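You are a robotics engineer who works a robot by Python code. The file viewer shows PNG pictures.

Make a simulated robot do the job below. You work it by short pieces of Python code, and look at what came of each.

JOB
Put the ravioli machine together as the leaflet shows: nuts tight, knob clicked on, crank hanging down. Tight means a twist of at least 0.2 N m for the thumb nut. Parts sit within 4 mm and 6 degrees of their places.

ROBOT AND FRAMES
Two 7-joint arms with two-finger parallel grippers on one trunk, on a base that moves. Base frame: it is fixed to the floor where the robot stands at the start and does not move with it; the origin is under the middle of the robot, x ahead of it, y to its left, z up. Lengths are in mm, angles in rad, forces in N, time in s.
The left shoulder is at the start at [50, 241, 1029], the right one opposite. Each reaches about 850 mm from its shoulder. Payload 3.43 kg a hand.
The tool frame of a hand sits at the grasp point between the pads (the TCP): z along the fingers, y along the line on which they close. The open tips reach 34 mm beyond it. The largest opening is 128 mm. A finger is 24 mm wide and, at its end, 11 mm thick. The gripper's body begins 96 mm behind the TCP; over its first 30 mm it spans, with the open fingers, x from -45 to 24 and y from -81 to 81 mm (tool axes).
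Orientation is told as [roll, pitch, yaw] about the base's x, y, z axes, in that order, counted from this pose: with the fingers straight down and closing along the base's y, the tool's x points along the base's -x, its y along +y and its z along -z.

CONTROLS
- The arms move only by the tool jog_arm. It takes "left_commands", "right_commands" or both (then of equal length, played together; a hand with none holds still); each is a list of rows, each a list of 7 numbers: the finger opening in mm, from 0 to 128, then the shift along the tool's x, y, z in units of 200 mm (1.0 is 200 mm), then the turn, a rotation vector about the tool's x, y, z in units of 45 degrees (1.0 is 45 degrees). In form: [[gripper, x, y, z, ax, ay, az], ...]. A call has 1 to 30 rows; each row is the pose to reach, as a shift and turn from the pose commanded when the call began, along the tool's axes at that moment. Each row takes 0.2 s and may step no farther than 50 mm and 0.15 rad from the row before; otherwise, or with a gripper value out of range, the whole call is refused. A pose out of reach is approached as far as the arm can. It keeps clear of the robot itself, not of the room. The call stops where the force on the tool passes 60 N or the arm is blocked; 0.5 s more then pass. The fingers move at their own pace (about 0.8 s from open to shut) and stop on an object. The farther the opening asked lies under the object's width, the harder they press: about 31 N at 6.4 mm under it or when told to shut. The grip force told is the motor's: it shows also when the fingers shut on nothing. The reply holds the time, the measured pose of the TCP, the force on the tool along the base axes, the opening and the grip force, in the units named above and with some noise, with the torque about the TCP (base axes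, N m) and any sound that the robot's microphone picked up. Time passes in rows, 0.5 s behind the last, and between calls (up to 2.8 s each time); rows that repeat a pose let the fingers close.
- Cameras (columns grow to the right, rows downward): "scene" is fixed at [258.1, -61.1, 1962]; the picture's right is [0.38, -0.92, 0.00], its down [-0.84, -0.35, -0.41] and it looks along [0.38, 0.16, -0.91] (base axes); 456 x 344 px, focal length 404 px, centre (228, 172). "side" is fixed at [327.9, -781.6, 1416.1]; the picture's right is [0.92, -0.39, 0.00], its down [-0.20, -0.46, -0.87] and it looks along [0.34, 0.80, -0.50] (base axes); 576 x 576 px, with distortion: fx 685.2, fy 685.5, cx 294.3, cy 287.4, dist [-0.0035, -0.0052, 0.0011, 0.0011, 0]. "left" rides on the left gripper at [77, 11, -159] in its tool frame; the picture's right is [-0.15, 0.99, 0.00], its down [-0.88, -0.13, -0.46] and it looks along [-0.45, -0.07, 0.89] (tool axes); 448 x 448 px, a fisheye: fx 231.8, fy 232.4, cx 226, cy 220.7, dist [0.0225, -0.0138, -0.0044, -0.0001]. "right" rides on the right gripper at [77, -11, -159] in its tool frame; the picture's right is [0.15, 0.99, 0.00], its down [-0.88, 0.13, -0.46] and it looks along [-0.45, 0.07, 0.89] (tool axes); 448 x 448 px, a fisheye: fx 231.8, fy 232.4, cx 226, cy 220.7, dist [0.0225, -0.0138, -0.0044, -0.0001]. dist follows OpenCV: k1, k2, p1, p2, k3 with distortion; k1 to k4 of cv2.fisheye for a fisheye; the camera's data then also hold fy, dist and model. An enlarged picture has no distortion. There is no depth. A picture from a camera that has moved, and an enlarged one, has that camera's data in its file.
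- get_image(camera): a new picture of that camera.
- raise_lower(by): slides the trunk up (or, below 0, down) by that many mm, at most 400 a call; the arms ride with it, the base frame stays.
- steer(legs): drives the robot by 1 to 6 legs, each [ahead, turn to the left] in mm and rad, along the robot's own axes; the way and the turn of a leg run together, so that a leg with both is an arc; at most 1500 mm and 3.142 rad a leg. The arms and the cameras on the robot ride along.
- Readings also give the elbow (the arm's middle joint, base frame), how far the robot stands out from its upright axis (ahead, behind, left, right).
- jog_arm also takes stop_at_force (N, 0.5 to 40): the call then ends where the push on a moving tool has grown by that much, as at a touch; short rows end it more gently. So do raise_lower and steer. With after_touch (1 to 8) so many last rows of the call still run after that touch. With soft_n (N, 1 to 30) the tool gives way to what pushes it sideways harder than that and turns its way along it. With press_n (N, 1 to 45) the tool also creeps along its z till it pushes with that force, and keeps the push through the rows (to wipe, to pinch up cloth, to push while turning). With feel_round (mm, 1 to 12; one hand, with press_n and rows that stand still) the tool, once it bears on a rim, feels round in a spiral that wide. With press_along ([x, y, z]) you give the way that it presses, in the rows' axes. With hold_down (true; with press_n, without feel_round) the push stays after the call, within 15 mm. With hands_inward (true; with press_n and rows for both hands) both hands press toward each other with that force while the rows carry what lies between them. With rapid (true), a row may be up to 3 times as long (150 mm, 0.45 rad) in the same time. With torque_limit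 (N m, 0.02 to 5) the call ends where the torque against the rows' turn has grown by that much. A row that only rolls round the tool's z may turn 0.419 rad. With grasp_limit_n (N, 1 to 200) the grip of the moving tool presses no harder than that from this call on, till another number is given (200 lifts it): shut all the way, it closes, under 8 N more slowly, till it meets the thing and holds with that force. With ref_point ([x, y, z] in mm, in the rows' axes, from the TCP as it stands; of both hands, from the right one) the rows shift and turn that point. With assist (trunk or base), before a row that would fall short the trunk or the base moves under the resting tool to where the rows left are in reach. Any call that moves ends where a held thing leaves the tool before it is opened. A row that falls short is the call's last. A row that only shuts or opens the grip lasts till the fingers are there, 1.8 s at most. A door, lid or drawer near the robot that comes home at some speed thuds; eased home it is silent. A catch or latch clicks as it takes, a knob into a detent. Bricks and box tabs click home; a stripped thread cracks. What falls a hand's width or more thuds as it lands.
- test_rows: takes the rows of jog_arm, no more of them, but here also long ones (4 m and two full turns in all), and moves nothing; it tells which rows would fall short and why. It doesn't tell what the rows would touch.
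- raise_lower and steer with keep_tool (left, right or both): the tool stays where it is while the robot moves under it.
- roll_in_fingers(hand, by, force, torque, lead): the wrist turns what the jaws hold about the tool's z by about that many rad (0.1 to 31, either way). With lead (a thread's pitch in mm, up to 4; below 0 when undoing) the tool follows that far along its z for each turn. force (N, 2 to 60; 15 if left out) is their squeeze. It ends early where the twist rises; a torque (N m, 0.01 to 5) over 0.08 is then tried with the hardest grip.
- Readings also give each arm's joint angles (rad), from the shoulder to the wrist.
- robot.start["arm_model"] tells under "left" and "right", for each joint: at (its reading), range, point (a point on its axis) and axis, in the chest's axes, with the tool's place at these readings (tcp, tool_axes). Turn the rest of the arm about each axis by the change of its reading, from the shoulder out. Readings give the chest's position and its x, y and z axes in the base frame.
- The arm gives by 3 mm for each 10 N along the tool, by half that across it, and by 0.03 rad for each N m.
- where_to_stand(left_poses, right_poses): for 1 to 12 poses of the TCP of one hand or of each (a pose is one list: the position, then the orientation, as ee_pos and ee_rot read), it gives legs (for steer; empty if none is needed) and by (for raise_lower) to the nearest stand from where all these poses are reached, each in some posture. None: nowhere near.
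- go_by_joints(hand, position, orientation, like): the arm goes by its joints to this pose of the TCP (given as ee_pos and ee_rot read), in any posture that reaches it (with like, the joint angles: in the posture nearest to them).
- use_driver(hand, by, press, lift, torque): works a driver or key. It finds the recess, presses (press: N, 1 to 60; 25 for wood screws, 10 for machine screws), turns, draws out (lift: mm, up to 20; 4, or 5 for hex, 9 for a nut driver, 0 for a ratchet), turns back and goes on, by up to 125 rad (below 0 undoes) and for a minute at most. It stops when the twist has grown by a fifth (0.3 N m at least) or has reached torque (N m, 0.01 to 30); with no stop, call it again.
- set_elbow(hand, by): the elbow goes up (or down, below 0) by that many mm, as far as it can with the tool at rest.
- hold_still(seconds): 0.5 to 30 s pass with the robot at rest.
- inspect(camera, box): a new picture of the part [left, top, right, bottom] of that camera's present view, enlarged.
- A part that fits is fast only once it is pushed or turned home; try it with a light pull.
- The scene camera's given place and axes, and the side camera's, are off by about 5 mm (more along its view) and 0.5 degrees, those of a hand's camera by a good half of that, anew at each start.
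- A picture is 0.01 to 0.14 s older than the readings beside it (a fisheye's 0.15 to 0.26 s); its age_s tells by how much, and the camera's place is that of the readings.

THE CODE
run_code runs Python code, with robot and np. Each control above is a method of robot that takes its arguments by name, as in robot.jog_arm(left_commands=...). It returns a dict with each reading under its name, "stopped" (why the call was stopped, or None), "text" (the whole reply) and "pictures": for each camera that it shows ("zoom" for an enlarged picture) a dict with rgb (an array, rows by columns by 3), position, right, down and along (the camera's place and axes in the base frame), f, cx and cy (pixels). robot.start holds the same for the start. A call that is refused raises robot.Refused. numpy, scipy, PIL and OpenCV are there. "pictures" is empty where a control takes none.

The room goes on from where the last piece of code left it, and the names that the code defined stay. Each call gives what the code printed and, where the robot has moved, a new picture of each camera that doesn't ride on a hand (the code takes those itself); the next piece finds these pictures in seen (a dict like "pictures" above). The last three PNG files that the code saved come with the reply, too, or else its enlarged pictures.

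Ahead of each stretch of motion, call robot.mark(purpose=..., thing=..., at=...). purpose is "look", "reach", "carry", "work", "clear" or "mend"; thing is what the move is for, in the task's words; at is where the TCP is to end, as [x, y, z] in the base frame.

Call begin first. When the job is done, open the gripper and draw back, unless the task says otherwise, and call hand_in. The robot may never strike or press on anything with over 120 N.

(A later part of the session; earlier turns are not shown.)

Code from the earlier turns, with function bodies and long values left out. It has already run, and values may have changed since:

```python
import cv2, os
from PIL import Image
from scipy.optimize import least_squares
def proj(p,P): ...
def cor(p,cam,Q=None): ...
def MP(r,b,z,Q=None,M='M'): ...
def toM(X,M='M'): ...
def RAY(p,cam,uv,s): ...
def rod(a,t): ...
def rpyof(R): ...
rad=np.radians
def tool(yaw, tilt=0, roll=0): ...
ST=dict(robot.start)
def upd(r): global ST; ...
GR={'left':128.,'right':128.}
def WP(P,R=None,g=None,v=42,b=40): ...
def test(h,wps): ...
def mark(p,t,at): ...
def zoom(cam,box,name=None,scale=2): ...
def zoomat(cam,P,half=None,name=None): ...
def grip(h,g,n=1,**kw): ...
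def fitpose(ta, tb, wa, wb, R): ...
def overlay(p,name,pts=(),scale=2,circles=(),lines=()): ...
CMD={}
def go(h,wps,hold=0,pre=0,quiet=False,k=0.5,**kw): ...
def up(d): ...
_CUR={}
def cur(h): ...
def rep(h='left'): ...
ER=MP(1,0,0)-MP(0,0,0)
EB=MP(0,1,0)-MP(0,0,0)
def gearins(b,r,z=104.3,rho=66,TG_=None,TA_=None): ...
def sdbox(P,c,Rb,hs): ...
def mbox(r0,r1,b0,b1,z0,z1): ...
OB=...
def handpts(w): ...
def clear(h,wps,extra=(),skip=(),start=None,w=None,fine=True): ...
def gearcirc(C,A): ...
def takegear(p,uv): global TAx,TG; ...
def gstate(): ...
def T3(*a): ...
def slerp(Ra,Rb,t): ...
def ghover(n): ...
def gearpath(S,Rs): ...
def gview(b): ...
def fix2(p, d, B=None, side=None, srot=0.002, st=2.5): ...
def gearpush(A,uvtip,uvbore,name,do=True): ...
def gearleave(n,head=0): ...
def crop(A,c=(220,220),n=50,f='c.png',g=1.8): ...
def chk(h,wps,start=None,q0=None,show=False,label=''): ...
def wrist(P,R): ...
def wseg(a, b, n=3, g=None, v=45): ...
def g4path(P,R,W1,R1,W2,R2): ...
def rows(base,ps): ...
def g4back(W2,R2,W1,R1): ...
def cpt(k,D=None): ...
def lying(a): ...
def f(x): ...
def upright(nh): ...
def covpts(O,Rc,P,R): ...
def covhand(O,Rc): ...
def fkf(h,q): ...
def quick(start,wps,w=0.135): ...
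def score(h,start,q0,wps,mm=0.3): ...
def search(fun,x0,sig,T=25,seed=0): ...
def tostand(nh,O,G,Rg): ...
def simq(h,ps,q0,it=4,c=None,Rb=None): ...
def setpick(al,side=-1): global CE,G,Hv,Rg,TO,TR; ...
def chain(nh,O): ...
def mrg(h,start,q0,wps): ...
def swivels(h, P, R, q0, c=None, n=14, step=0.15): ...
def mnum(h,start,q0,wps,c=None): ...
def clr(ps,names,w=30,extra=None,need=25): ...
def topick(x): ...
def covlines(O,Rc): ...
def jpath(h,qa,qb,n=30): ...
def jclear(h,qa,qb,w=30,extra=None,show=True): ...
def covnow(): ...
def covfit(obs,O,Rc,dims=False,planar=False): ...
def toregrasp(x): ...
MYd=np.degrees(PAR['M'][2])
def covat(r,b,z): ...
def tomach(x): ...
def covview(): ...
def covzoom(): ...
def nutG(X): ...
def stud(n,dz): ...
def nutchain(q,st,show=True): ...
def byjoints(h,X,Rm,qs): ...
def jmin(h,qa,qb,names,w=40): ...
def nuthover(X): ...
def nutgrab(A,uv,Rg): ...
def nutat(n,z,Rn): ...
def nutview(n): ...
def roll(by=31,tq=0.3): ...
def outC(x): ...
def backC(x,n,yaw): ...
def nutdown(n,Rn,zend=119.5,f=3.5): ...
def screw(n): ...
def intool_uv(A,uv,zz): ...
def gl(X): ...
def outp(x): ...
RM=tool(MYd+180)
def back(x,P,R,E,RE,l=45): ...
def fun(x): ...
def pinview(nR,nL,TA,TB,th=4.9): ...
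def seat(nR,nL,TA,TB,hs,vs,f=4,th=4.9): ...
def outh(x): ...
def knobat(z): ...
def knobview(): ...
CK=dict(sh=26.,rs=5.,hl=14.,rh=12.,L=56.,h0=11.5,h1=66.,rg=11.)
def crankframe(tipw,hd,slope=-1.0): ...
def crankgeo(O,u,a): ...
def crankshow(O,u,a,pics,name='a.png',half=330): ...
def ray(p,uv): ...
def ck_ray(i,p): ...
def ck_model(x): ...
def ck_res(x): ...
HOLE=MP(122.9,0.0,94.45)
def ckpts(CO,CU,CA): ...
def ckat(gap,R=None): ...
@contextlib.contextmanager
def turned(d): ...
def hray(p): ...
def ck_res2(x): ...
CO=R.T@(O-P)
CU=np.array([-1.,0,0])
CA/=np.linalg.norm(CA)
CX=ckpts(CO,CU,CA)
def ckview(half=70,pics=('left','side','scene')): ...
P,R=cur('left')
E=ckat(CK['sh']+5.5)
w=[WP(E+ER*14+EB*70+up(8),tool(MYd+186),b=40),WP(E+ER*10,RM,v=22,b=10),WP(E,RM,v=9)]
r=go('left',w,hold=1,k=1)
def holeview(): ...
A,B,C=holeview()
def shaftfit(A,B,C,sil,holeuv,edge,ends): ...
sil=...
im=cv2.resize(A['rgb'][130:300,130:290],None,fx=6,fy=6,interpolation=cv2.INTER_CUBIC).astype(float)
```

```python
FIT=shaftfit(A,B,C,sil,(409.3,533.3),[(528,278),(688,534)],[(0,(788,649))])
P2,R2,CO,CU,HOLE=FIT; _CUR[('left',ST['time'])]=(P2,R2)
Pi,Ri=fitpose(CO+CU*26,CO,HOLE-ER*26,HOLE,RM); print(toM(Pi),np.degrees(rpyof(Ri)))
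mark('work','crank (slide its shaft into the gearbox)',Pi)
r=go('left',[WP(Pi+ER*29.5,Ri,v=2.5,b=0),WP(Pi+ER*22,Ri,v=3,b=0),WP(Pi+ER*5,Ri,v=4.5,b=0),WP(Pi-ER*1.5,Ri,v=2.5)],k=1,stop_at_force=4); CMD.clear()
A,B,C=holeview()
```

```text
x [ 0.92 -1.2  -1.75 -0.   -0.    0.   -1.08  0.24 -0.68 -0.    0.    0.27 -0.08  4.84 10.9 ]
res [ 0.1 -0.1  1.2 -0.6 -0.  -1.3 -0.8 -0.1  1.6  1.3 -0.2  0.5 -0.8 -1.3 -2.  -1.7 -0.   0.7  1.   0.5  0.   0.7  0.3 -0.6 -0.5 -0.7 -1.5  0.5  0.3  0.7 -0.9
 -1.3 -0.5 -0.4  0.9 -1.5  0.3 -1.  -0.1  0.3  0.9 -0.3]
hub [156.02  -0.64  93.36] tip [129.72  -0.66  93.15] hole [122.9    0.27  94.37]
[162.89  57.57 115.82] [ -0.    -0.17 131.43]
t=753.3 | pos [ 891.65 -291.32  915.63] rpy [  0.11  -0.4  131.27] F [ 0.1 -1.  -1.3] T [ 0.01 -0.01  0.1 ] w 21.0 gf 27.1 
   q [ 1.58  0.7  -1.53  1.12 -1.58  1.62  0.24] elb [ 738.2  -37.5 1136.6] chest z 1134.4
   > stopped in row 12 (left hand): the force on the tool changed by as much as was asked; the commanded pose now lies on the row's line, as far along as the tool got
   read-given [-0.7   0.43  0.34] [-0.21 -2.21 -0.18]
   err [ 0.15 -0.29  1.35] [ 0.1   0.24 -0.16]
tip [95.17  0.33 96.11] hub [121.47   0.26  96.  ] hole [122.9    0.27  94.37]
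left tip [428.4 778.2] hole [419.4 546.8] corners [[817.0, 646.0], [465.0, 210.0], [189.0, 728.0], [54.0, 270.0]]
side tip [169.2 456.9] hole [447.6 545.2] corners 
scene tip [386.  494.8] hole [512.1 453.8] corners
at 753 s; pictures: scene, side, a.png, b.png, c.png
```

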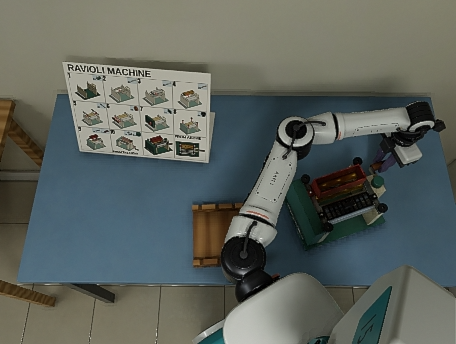

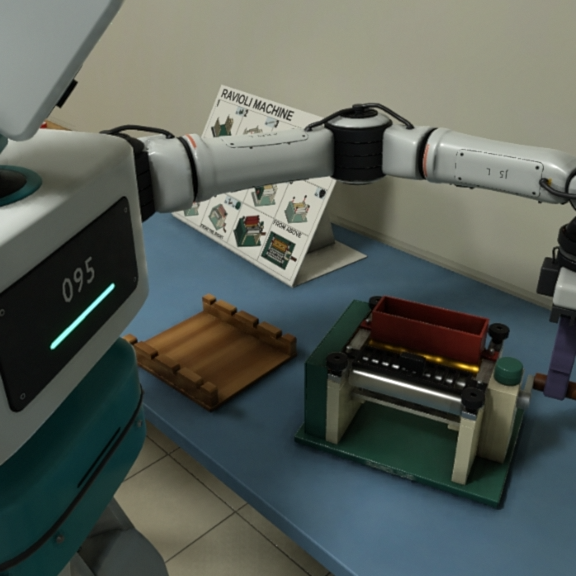

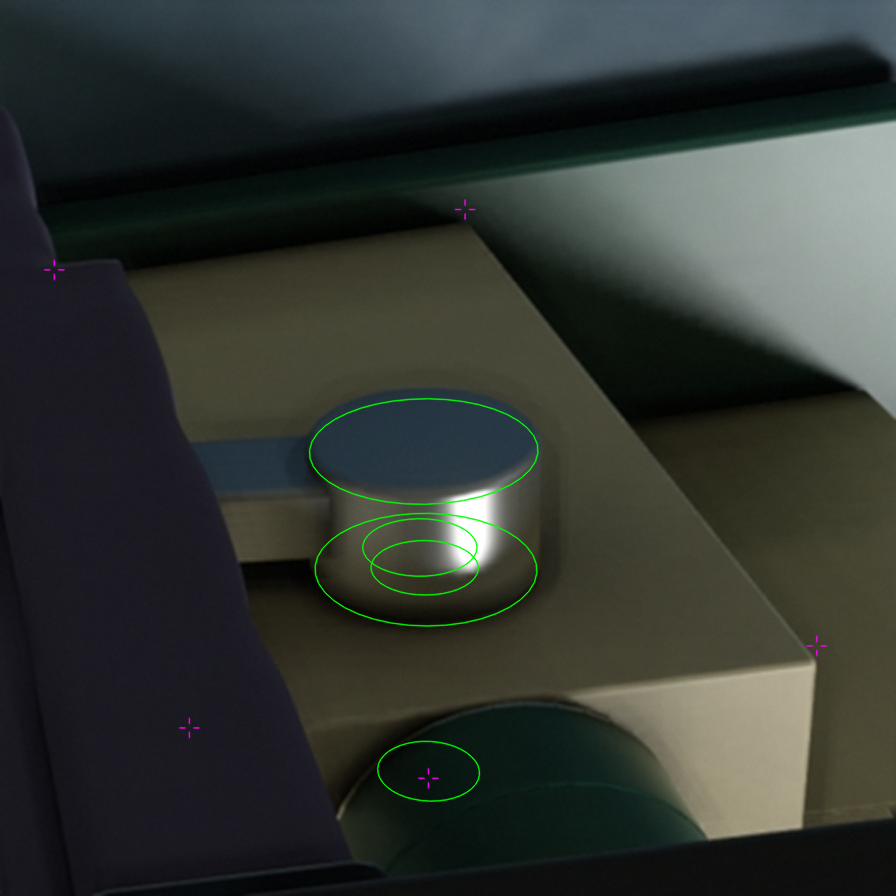

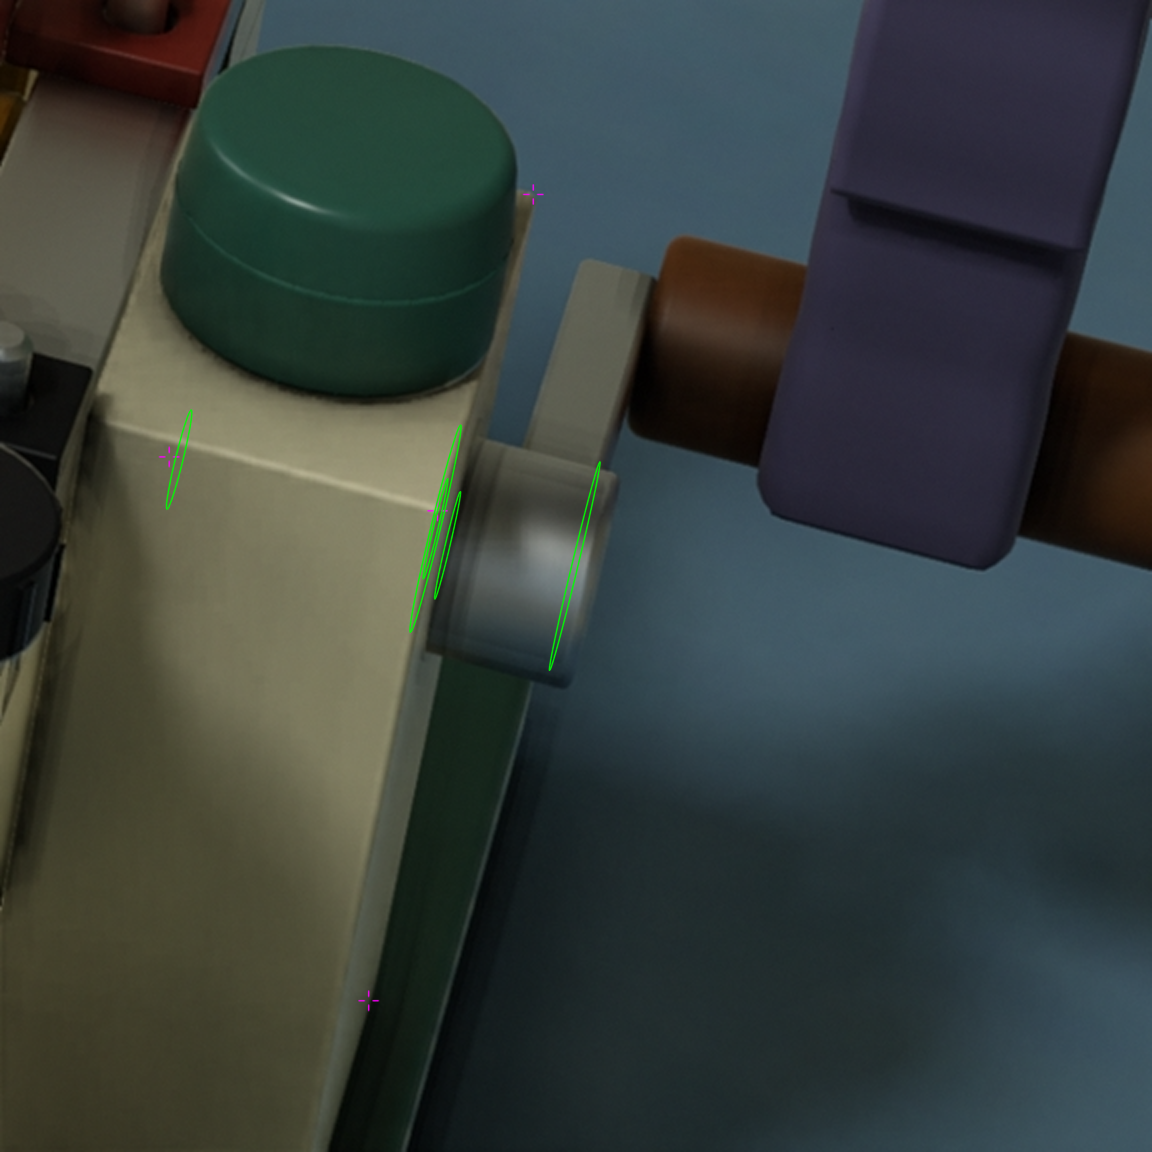

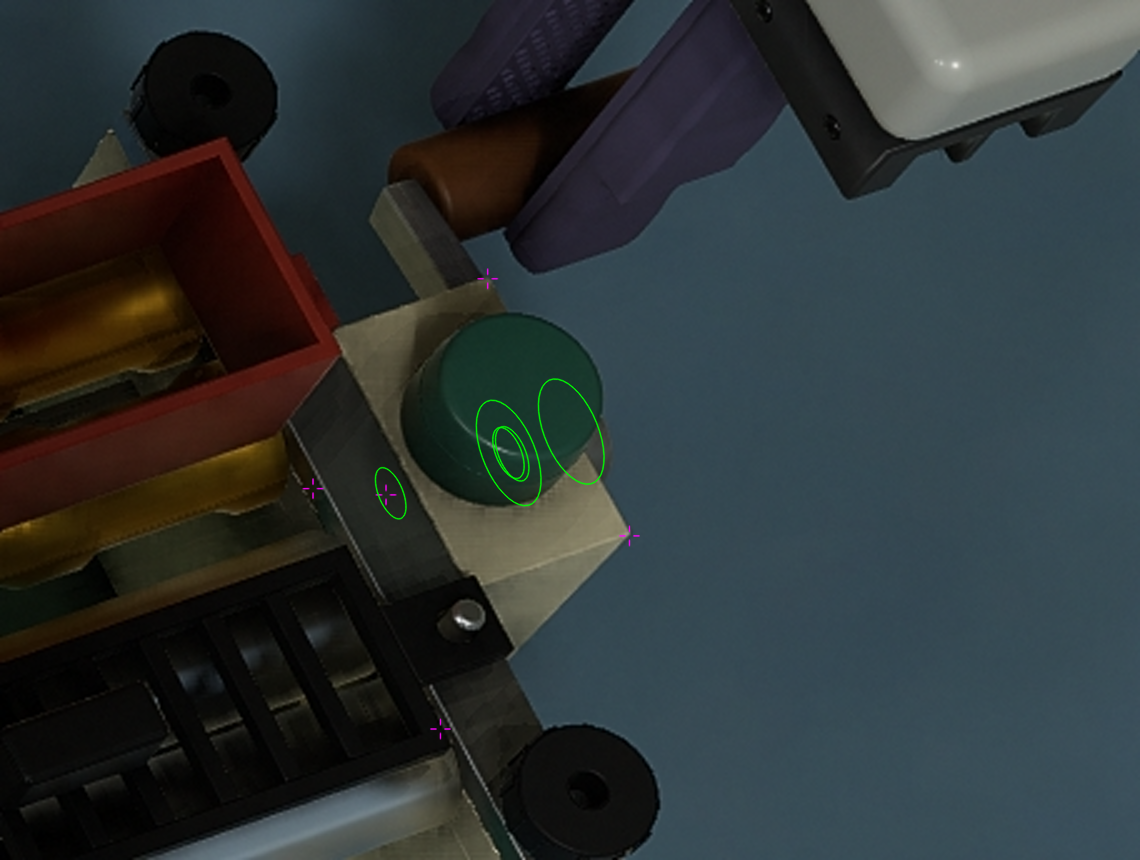

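```python
P,R=cur('left'); f0=np.arcsin(CA[2]); L=CK['L']; print(np.degrees(f0))
w=[]
for f in np.linspace(f0,np.pi/2,12)[1:]:
    t=(f-f0)/(np.pi/2-f0)
    w.append(WP(P+L*((np.cos(f)-np.cos(f0))*EB-(np.sin(f)-np.sin(f0))*np.array([0,0,1]))-up(5*min(1,t*2)),R,v=7.5,b=0))
clear('left',w,w=22); print(toM(w[-1]['P']))
mark('work','crank (turn it to hang down)',w[-1]['P'])
r=go('left',w,pre=2,hold=1,k=1,stop_at_force=7,grasp_limit_n=3); CMD.clear()
def hangview():
    Ow=HOLE+ER*0.1; cir,ln=crankgeo(Ow,-ER,np.array([0,0,-1.])); out=[]
    for cam,n in zip(('left','side','scene'),'abc'):
        Z=zoomat(cam,HOLE+ER*22-up(25),half=dict(left=60,side=52,scene=38)[cam]); s=2.5 if cam=='scene' else 2
        overlay(Z,n+'.png',circles=cir[2:],lines=ln,scale=s); out.append(Z)
    return out
A,B,C=hangview()
```

```text
8.930583032121206
  clearance {'gearbox': (25.9, 0.92, (-4, 20, -30)), 'baseplate': (24.2, 0.92, (-6, 17, 28)), 'table': (29.3, 0.92, (6, -17, 28)), 'knobM': (19.4, 0.92, (-30, 0, -110))}
[161.71   0.47  63.42]
t=757.8 | pos [ 849.22 -328.49  861.87] rpy [  0.08  -0.81 131.42] F [-0.4  0.2 -0.5] T [0.   0.01 0.02] w 21.9 gf 2.8 
   q [ 1.49  0.64 -1.55  1.21 -1.61  1.53  0.39] elb [ 735.2  -52.7 1113.6] chest z 1134.4
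   read-given [ 0.16 -0.43 -0.34] [-1.84 -0.47 -1.03]
   err [ 0.35  0.52 -0.01] [0.32 0.24 0.15]
at 758 s; pictures: scene, side, a.png, b.png, c.png
```

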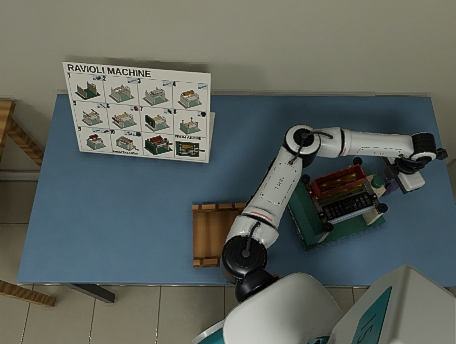

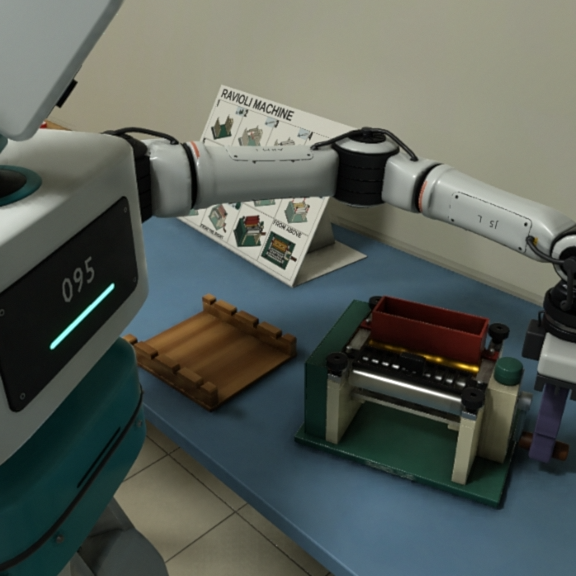

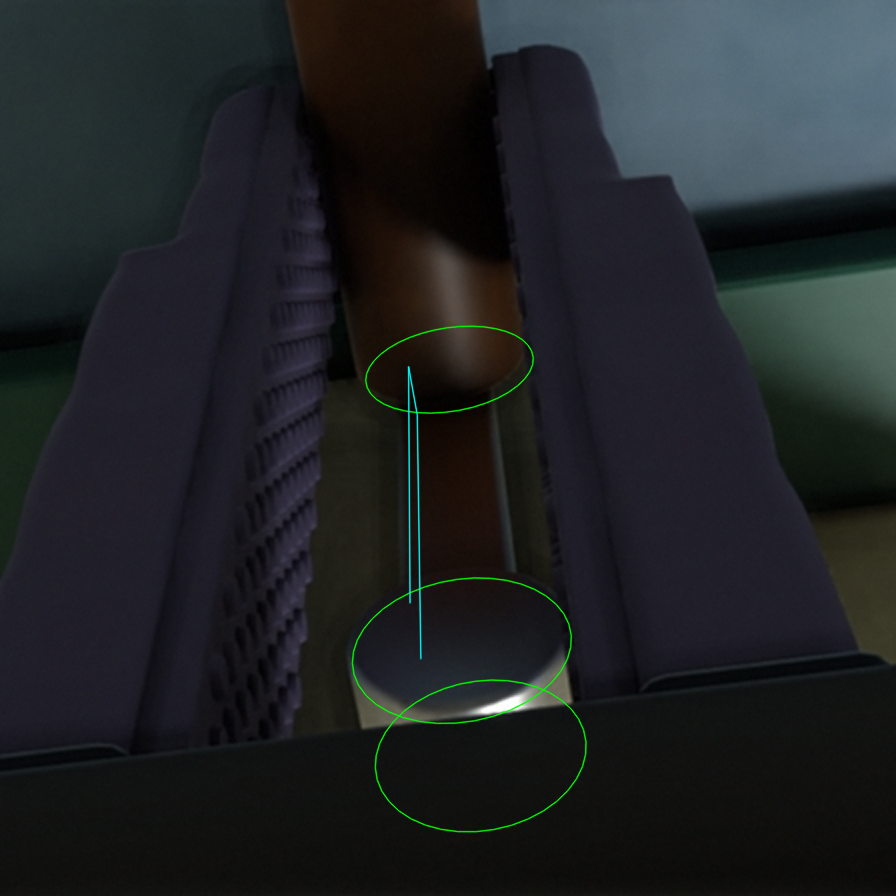

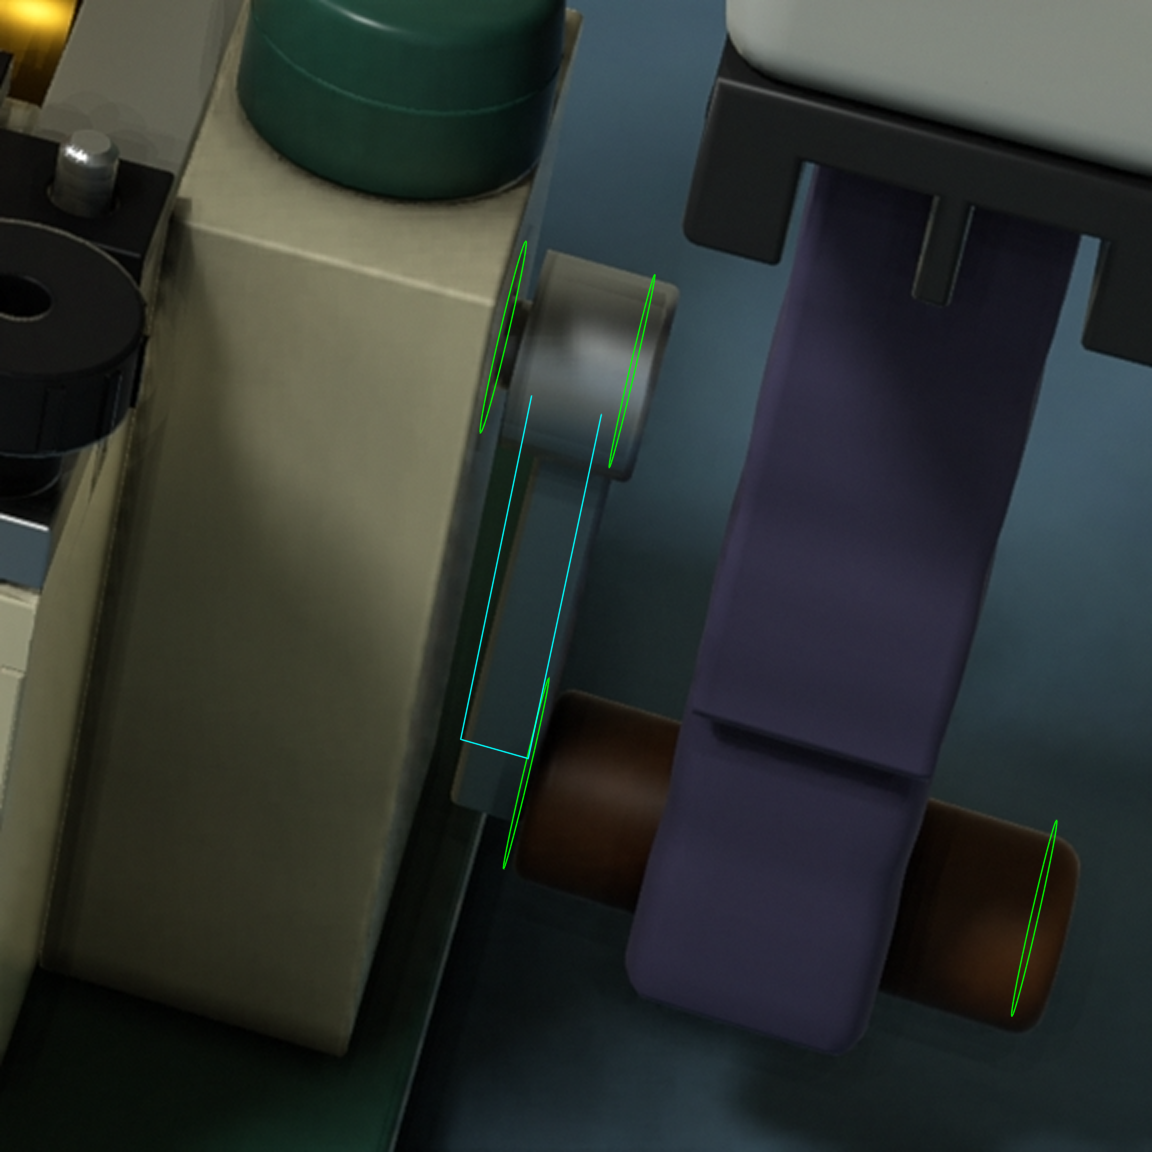

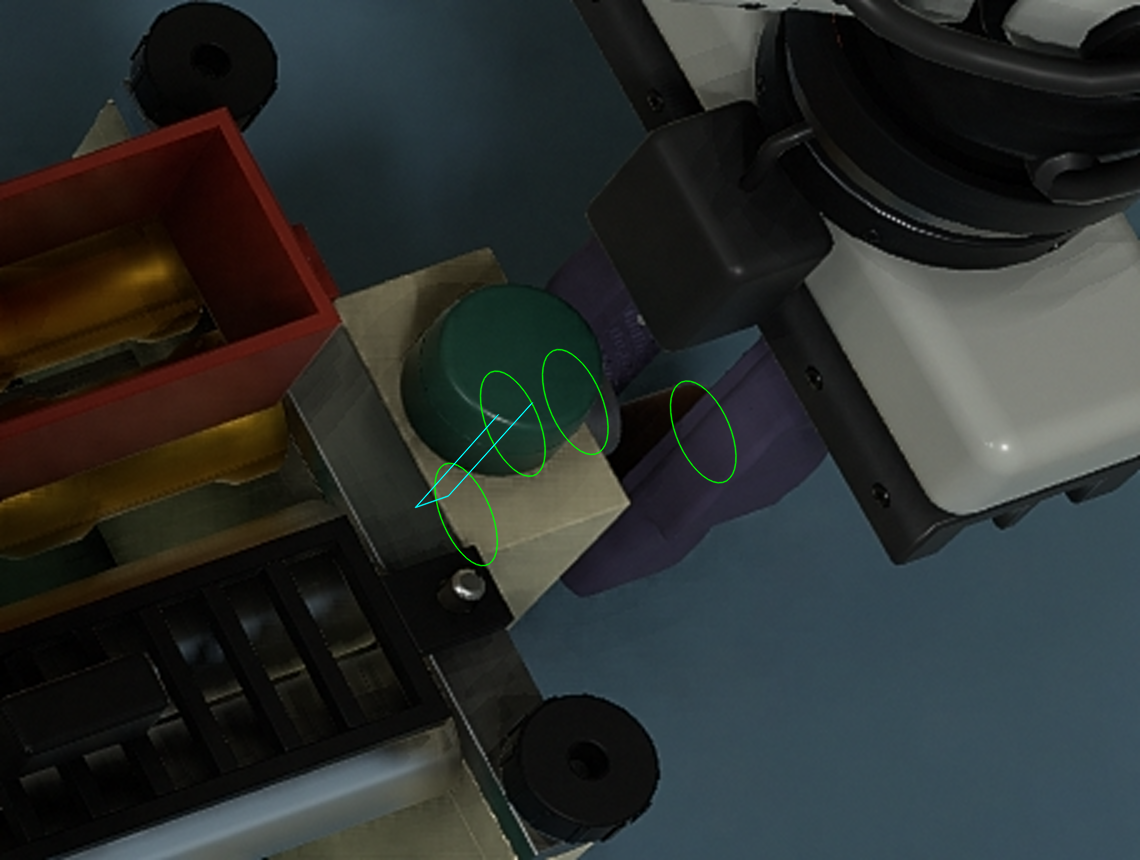

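```python
P,R=cur('left'); Hn=HOLE+ER*2.35-up(0.4); T=rod(-EB,rad(1.2))
P1=Hn+T@(P-Hn)+up(0.3); R1=T@R
w=[WP(P1-ER*1.0,R1,v=0.7,b=0),WP(P1-ER*3.8,R1,v=0.7)]
mark('work','crank (press it home)',w[-1]['P'])
r=upd(robot.jog_arm(left_commands=[[12,0,0,0,0,0,0]]*2,grasp_limit_n=200)); rep('left')
_CUR[('left',ST['time'])]=(P,R)
r=go('left',w,k=1,stop_at_force=4); CMD.clear()
A,B,C=hangview()
```

```text
t=758.4 | pos [ 848.95 -328.68  861.86] rpy [  0.19  -0.28 131.35] F [-0.2 -1.  -1.1] T [ 0.01 -0.02  0.02] w 20.7 gf 28.1 
   q [ 1.49  0.65 -1.55  1.22 -1.61  1.52  0.39] elb [ 736.4  -55.6 1112. ] chest z 1134.4
   read-given [ 0.1  -0.04 -0.31] [-0.86 -3.41 -0.75]
t=760.2 | pos [ 848.27 -327.73  863.24] rpy [  0.13   0.51 131.44] F [ 1.3 -1.3  0.2] T [0.02 0.04 0.01] w 20.7 gf 28.0 
   q [ 1.49  0.67 -1.55  1.25 -1.62  1.51  0.4 ] elb [ 737.4  -46.7 1113.5] chest z 1134.4
   > stopped in row 6 (left hand): the force on the tool changed by as much as was asked; the commanded pose now lies on the row's line, as far along as the tool got
   read-given [-0.74  1.05  0.52] [ 1.22 -1.43  1.4 ]
   err [ 1.15 -1.62  0.31] [-0.12 -0.05  0.02]
at 761 s; pictures: scene, side, a.png, b.png, c.png
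```

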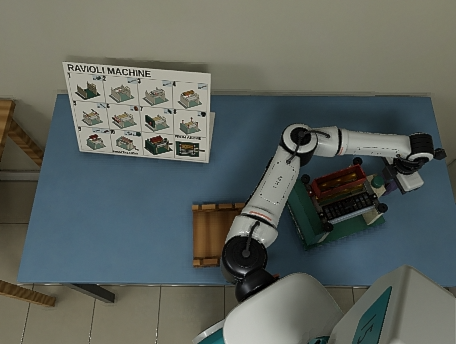

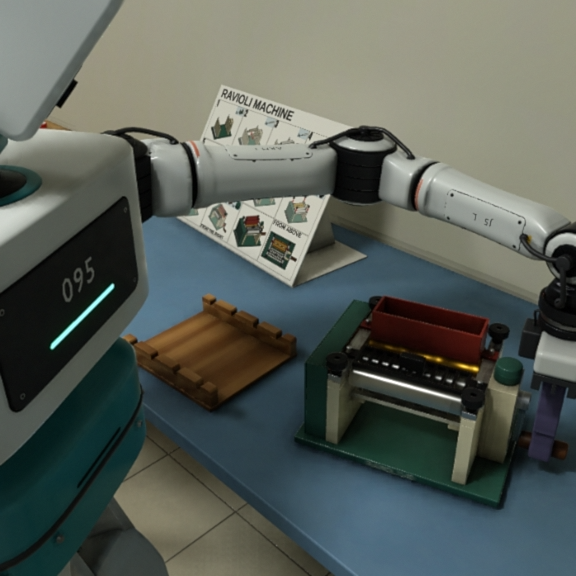

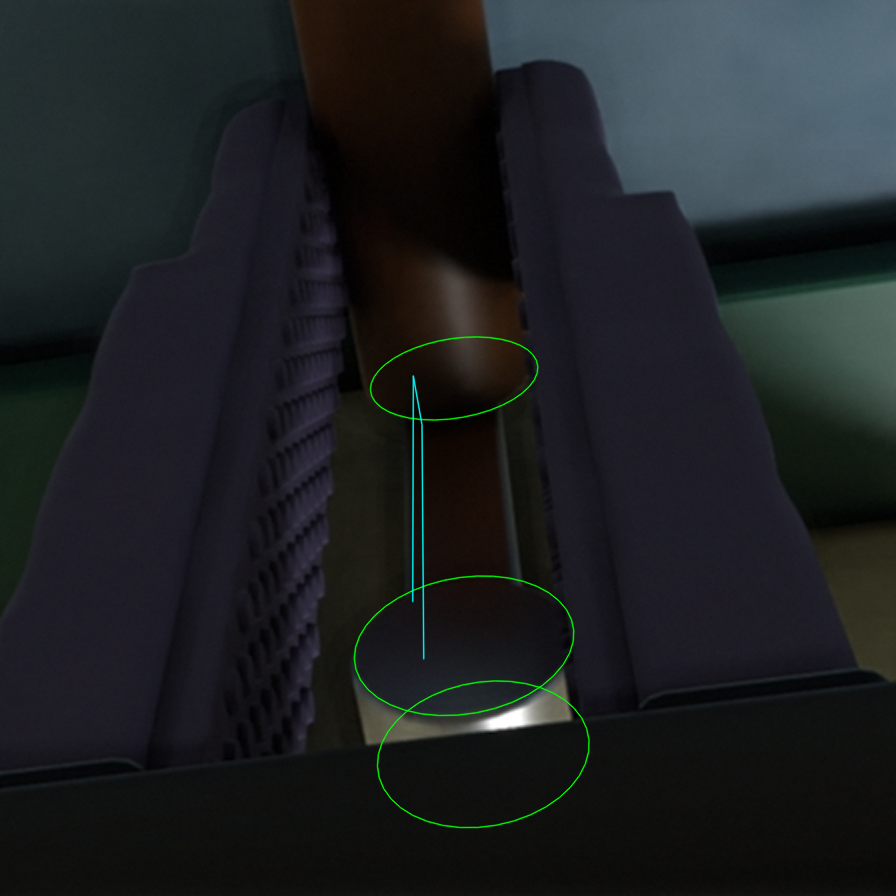

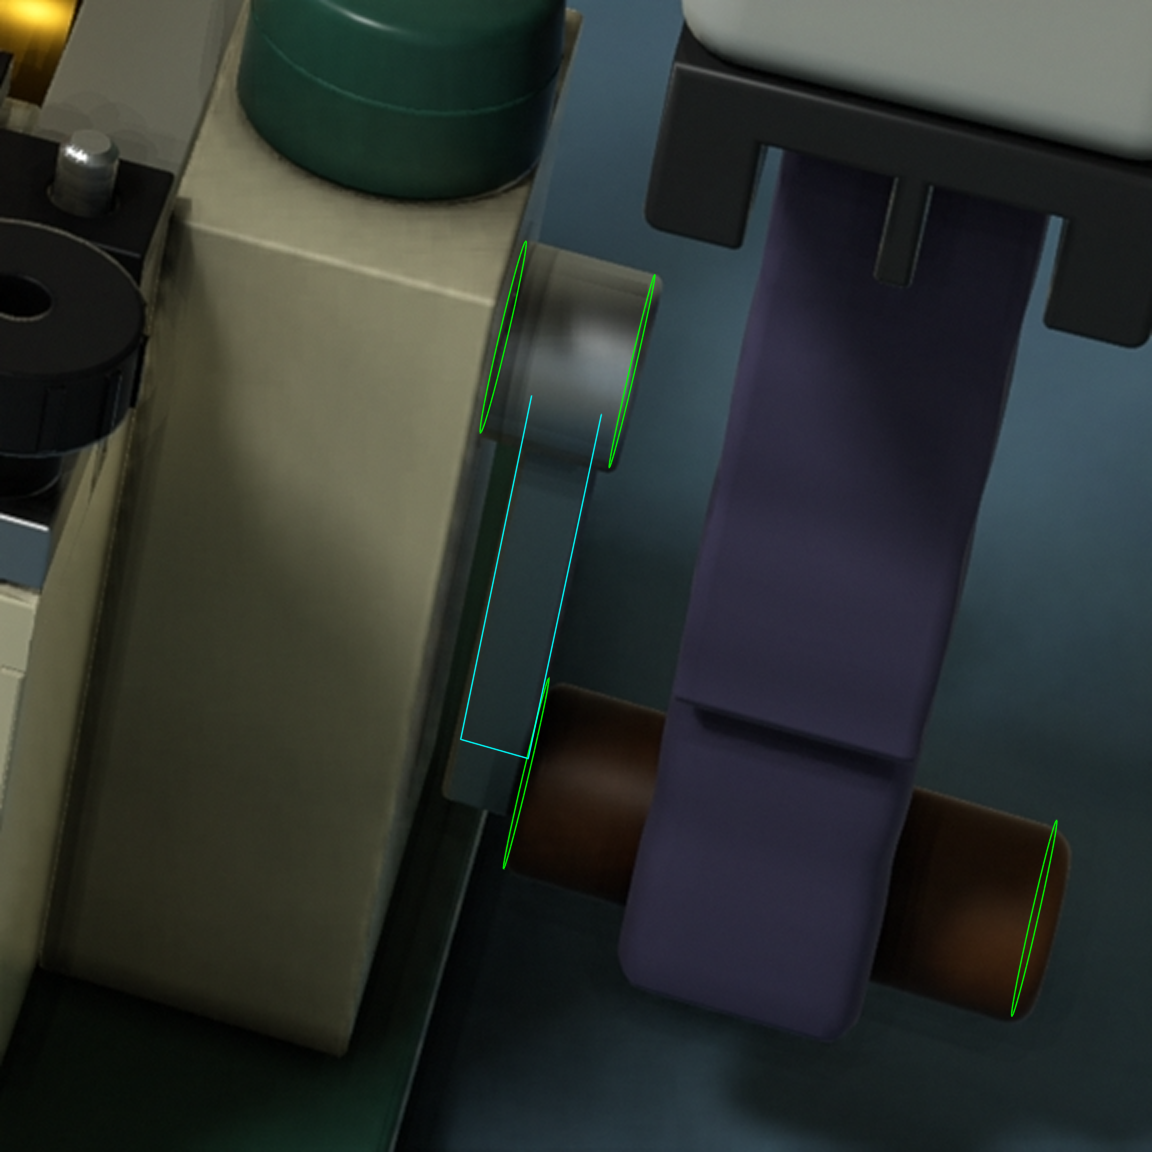

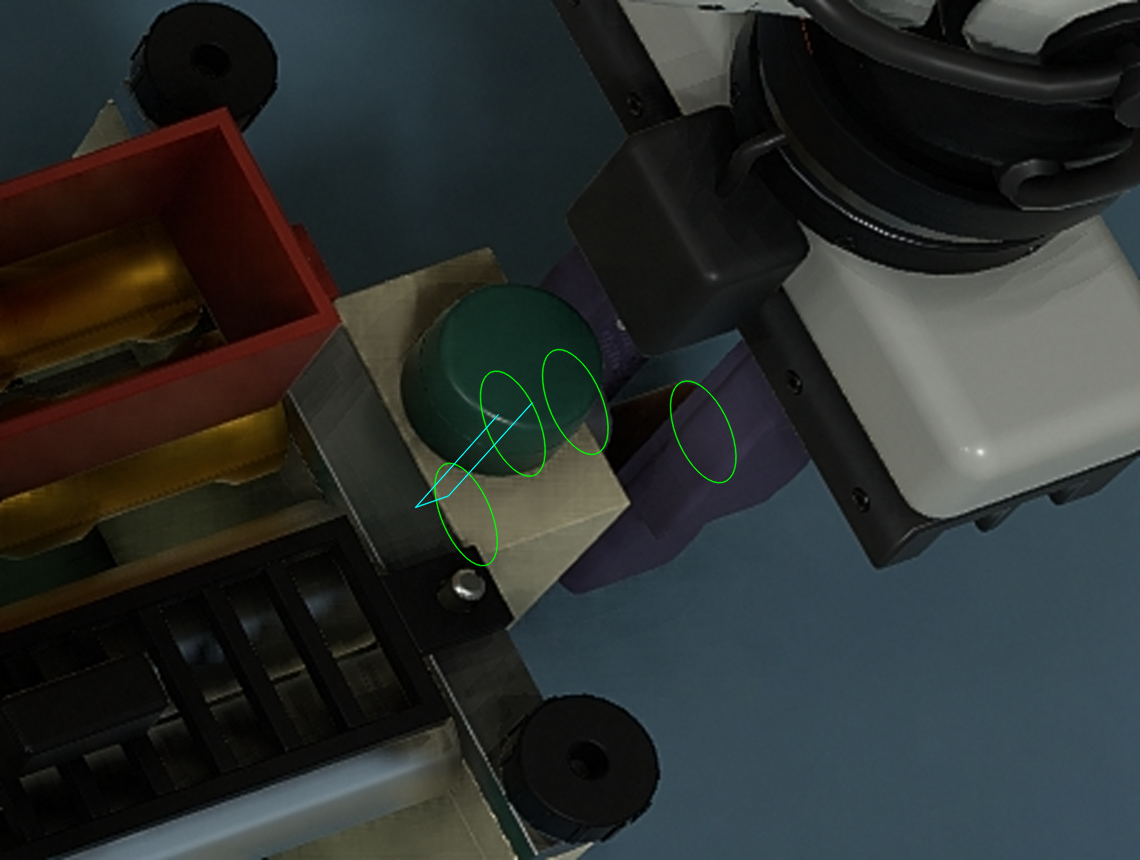

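```python
P,R=cur('left')
OB['crank']=mbox(123,137,-11,11,30,106); OB['handle']=mbox(134,190,-11,11,25,48)
w=[WP(P+up(32)+ER*5,R,v=16,b=14),WP(MP(176,10,165),RM,v=36,b=30),WP(MP(172,45,228),RM,v=30)]
GR['left']=44; clear('left',w,w=44); chk('left',w); r=test('left',w); GR['left']=12
if 'short' not in r['text']:
    mark('clear','crank',w[-1]['P'])
    grip('left',44)
    r=go('left',w,hold=1,k=0.7)
    A,B,C=hangview()
```

```text
clearance {'gearbox': (25.1, 0.0, (-4, 31, -55)), 'baseplate': (29.4, 0.0, (-6, -28, 28)), 'knobM': (27.1, 0.0, (-30, 0, -110)), 'crank': (18.5, 0.0, (-6, 28, -10)), 'handle': (10.2, 0.0, (6, 28, 28))}
 8 rows; joint margins [1.2  1.01 1.02 0.95 1.25 0.19 2.6 ] err 0.1 max dq 0.06 q_end [ 1.77  0.6  -1.49  0.99 -1.54  1.82  0.21] elb [ 730.  -63. 1188.] links {}
8 rows: every row is in reach
t=761.3 | pos [ 848.28 -327.71  863.14] rpy [  0.13   0.51 131.39] F [ 0.1  0.2 -0.4] T [ 0.02  0.03 -0.01] w 43.6 gf 0.0 
   q [ 1.49  0.66 -1.55  1.25 -1.62  1.51  0.4 ] elb [ 737.4  -46.7 1113.5] chest z 1134.4
   read-given [-0.77  1.02  0.51] [ 1.14 -1.43 -0.19]
t=763.3 | pos [ 887.36 -307.26 1026.6 ] rpy [ -0.28   0.27 131.34] F [-0.3  1.3  0.4] T [ 0.01  0.   -0.04] w 43.6 gf 0.0 
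   q [ 1.76  0.61 -1.48  1.   -1.55  1.82  0.22] elb [ 731.1  -64.1 1184.6] chest z 1134.4
   read-given [-0.52 -0.29  0.6 ] [ 0.85 -1.68  0.99]
   err [-1.73  0.03  0.15] [-0.02 -0.38 -0.03]
at 763 s; pictures: scene, side, a.png, b.png, c.png
```

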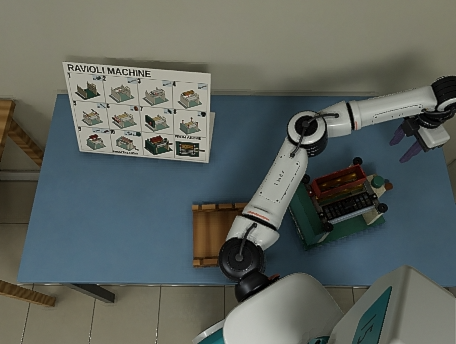

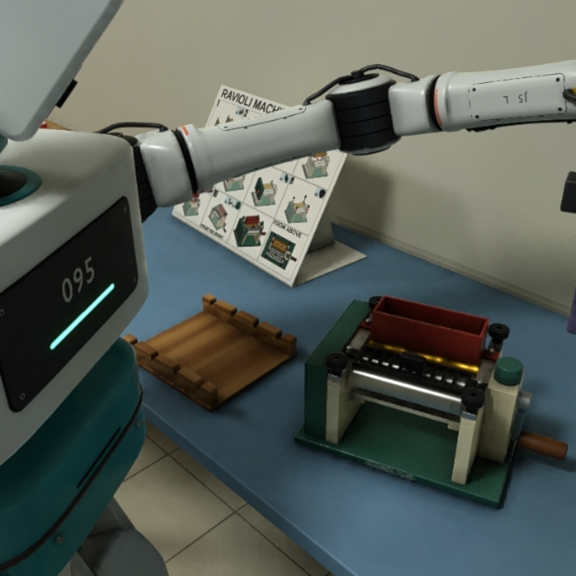

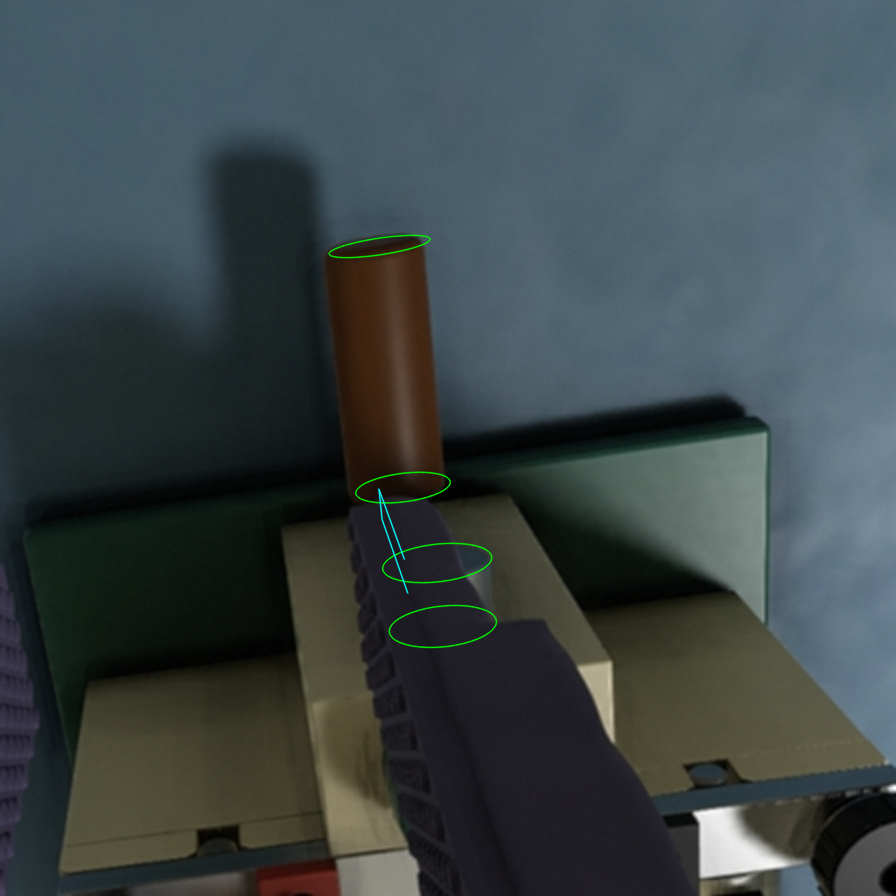

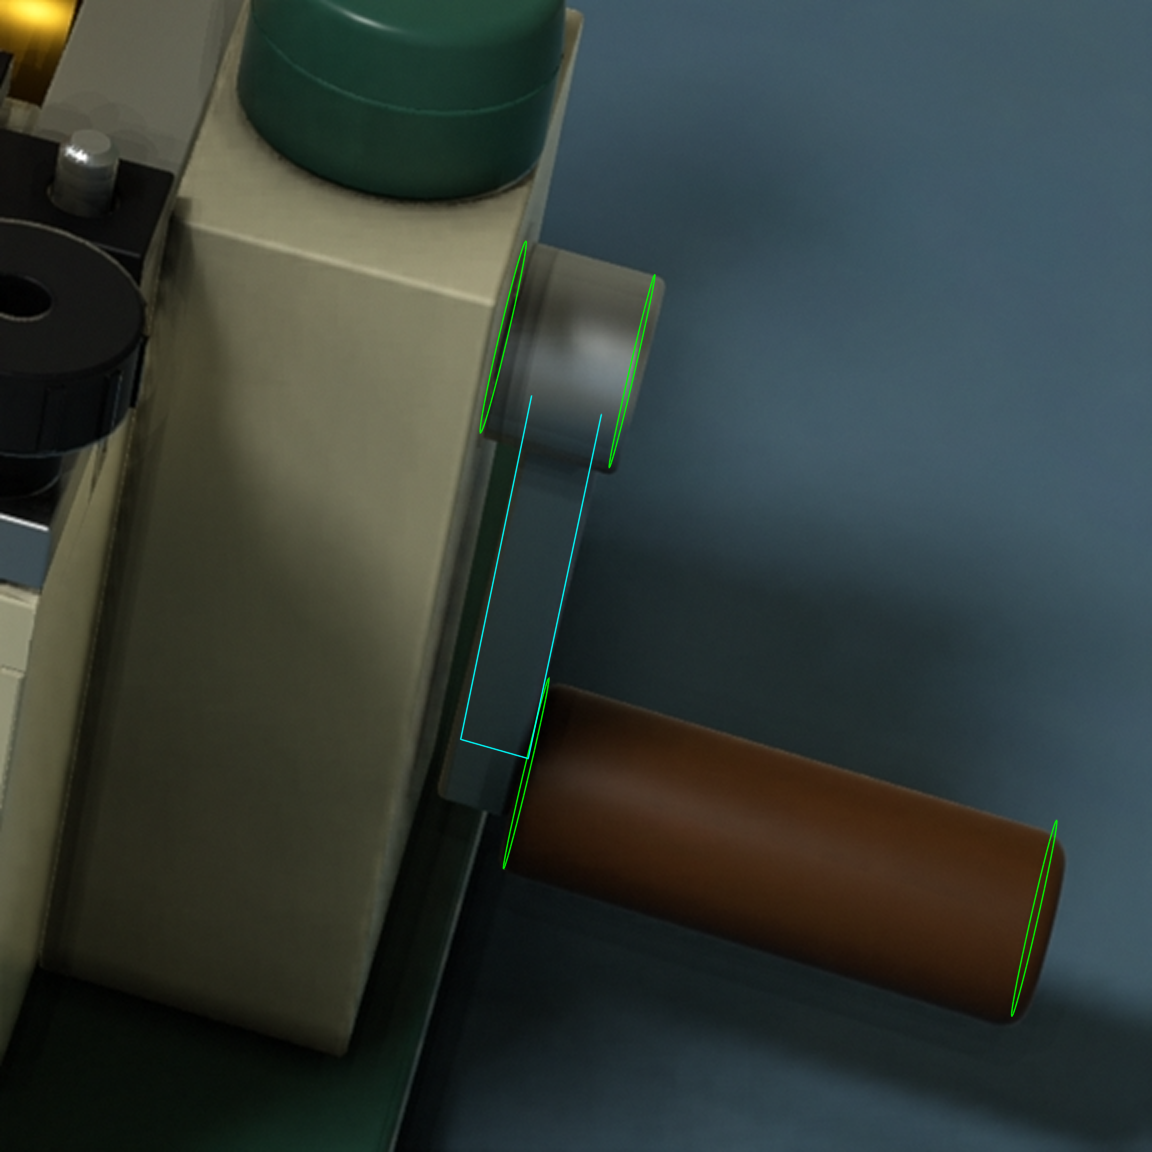

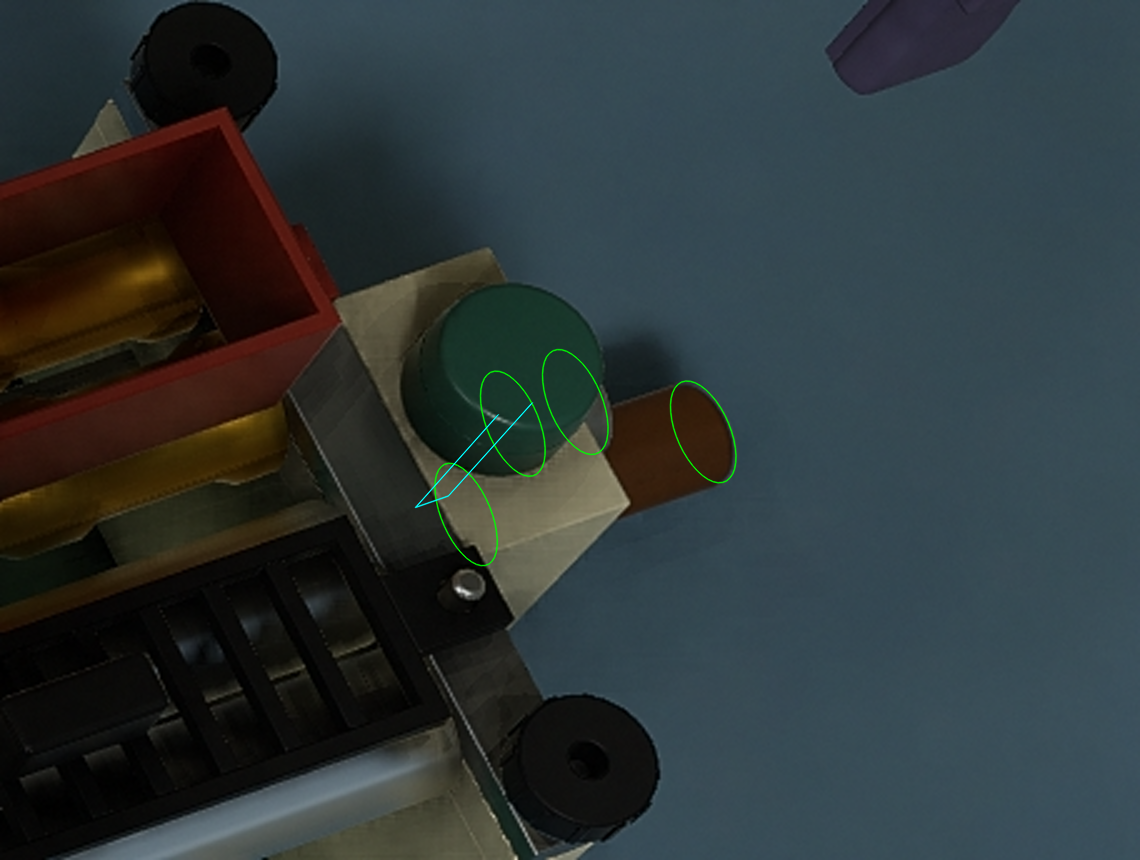

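```python
F1=zoom('side',[285,250,576,541],'a.png',2)
F2=zoom('scene',[276,150,400,252],'b.png',2.5)
F3=zoom('scene',[0,50,300,300],'c.png',2.5)
```

```text
at 763 s; pictures: a.png, b.png, c.png
```

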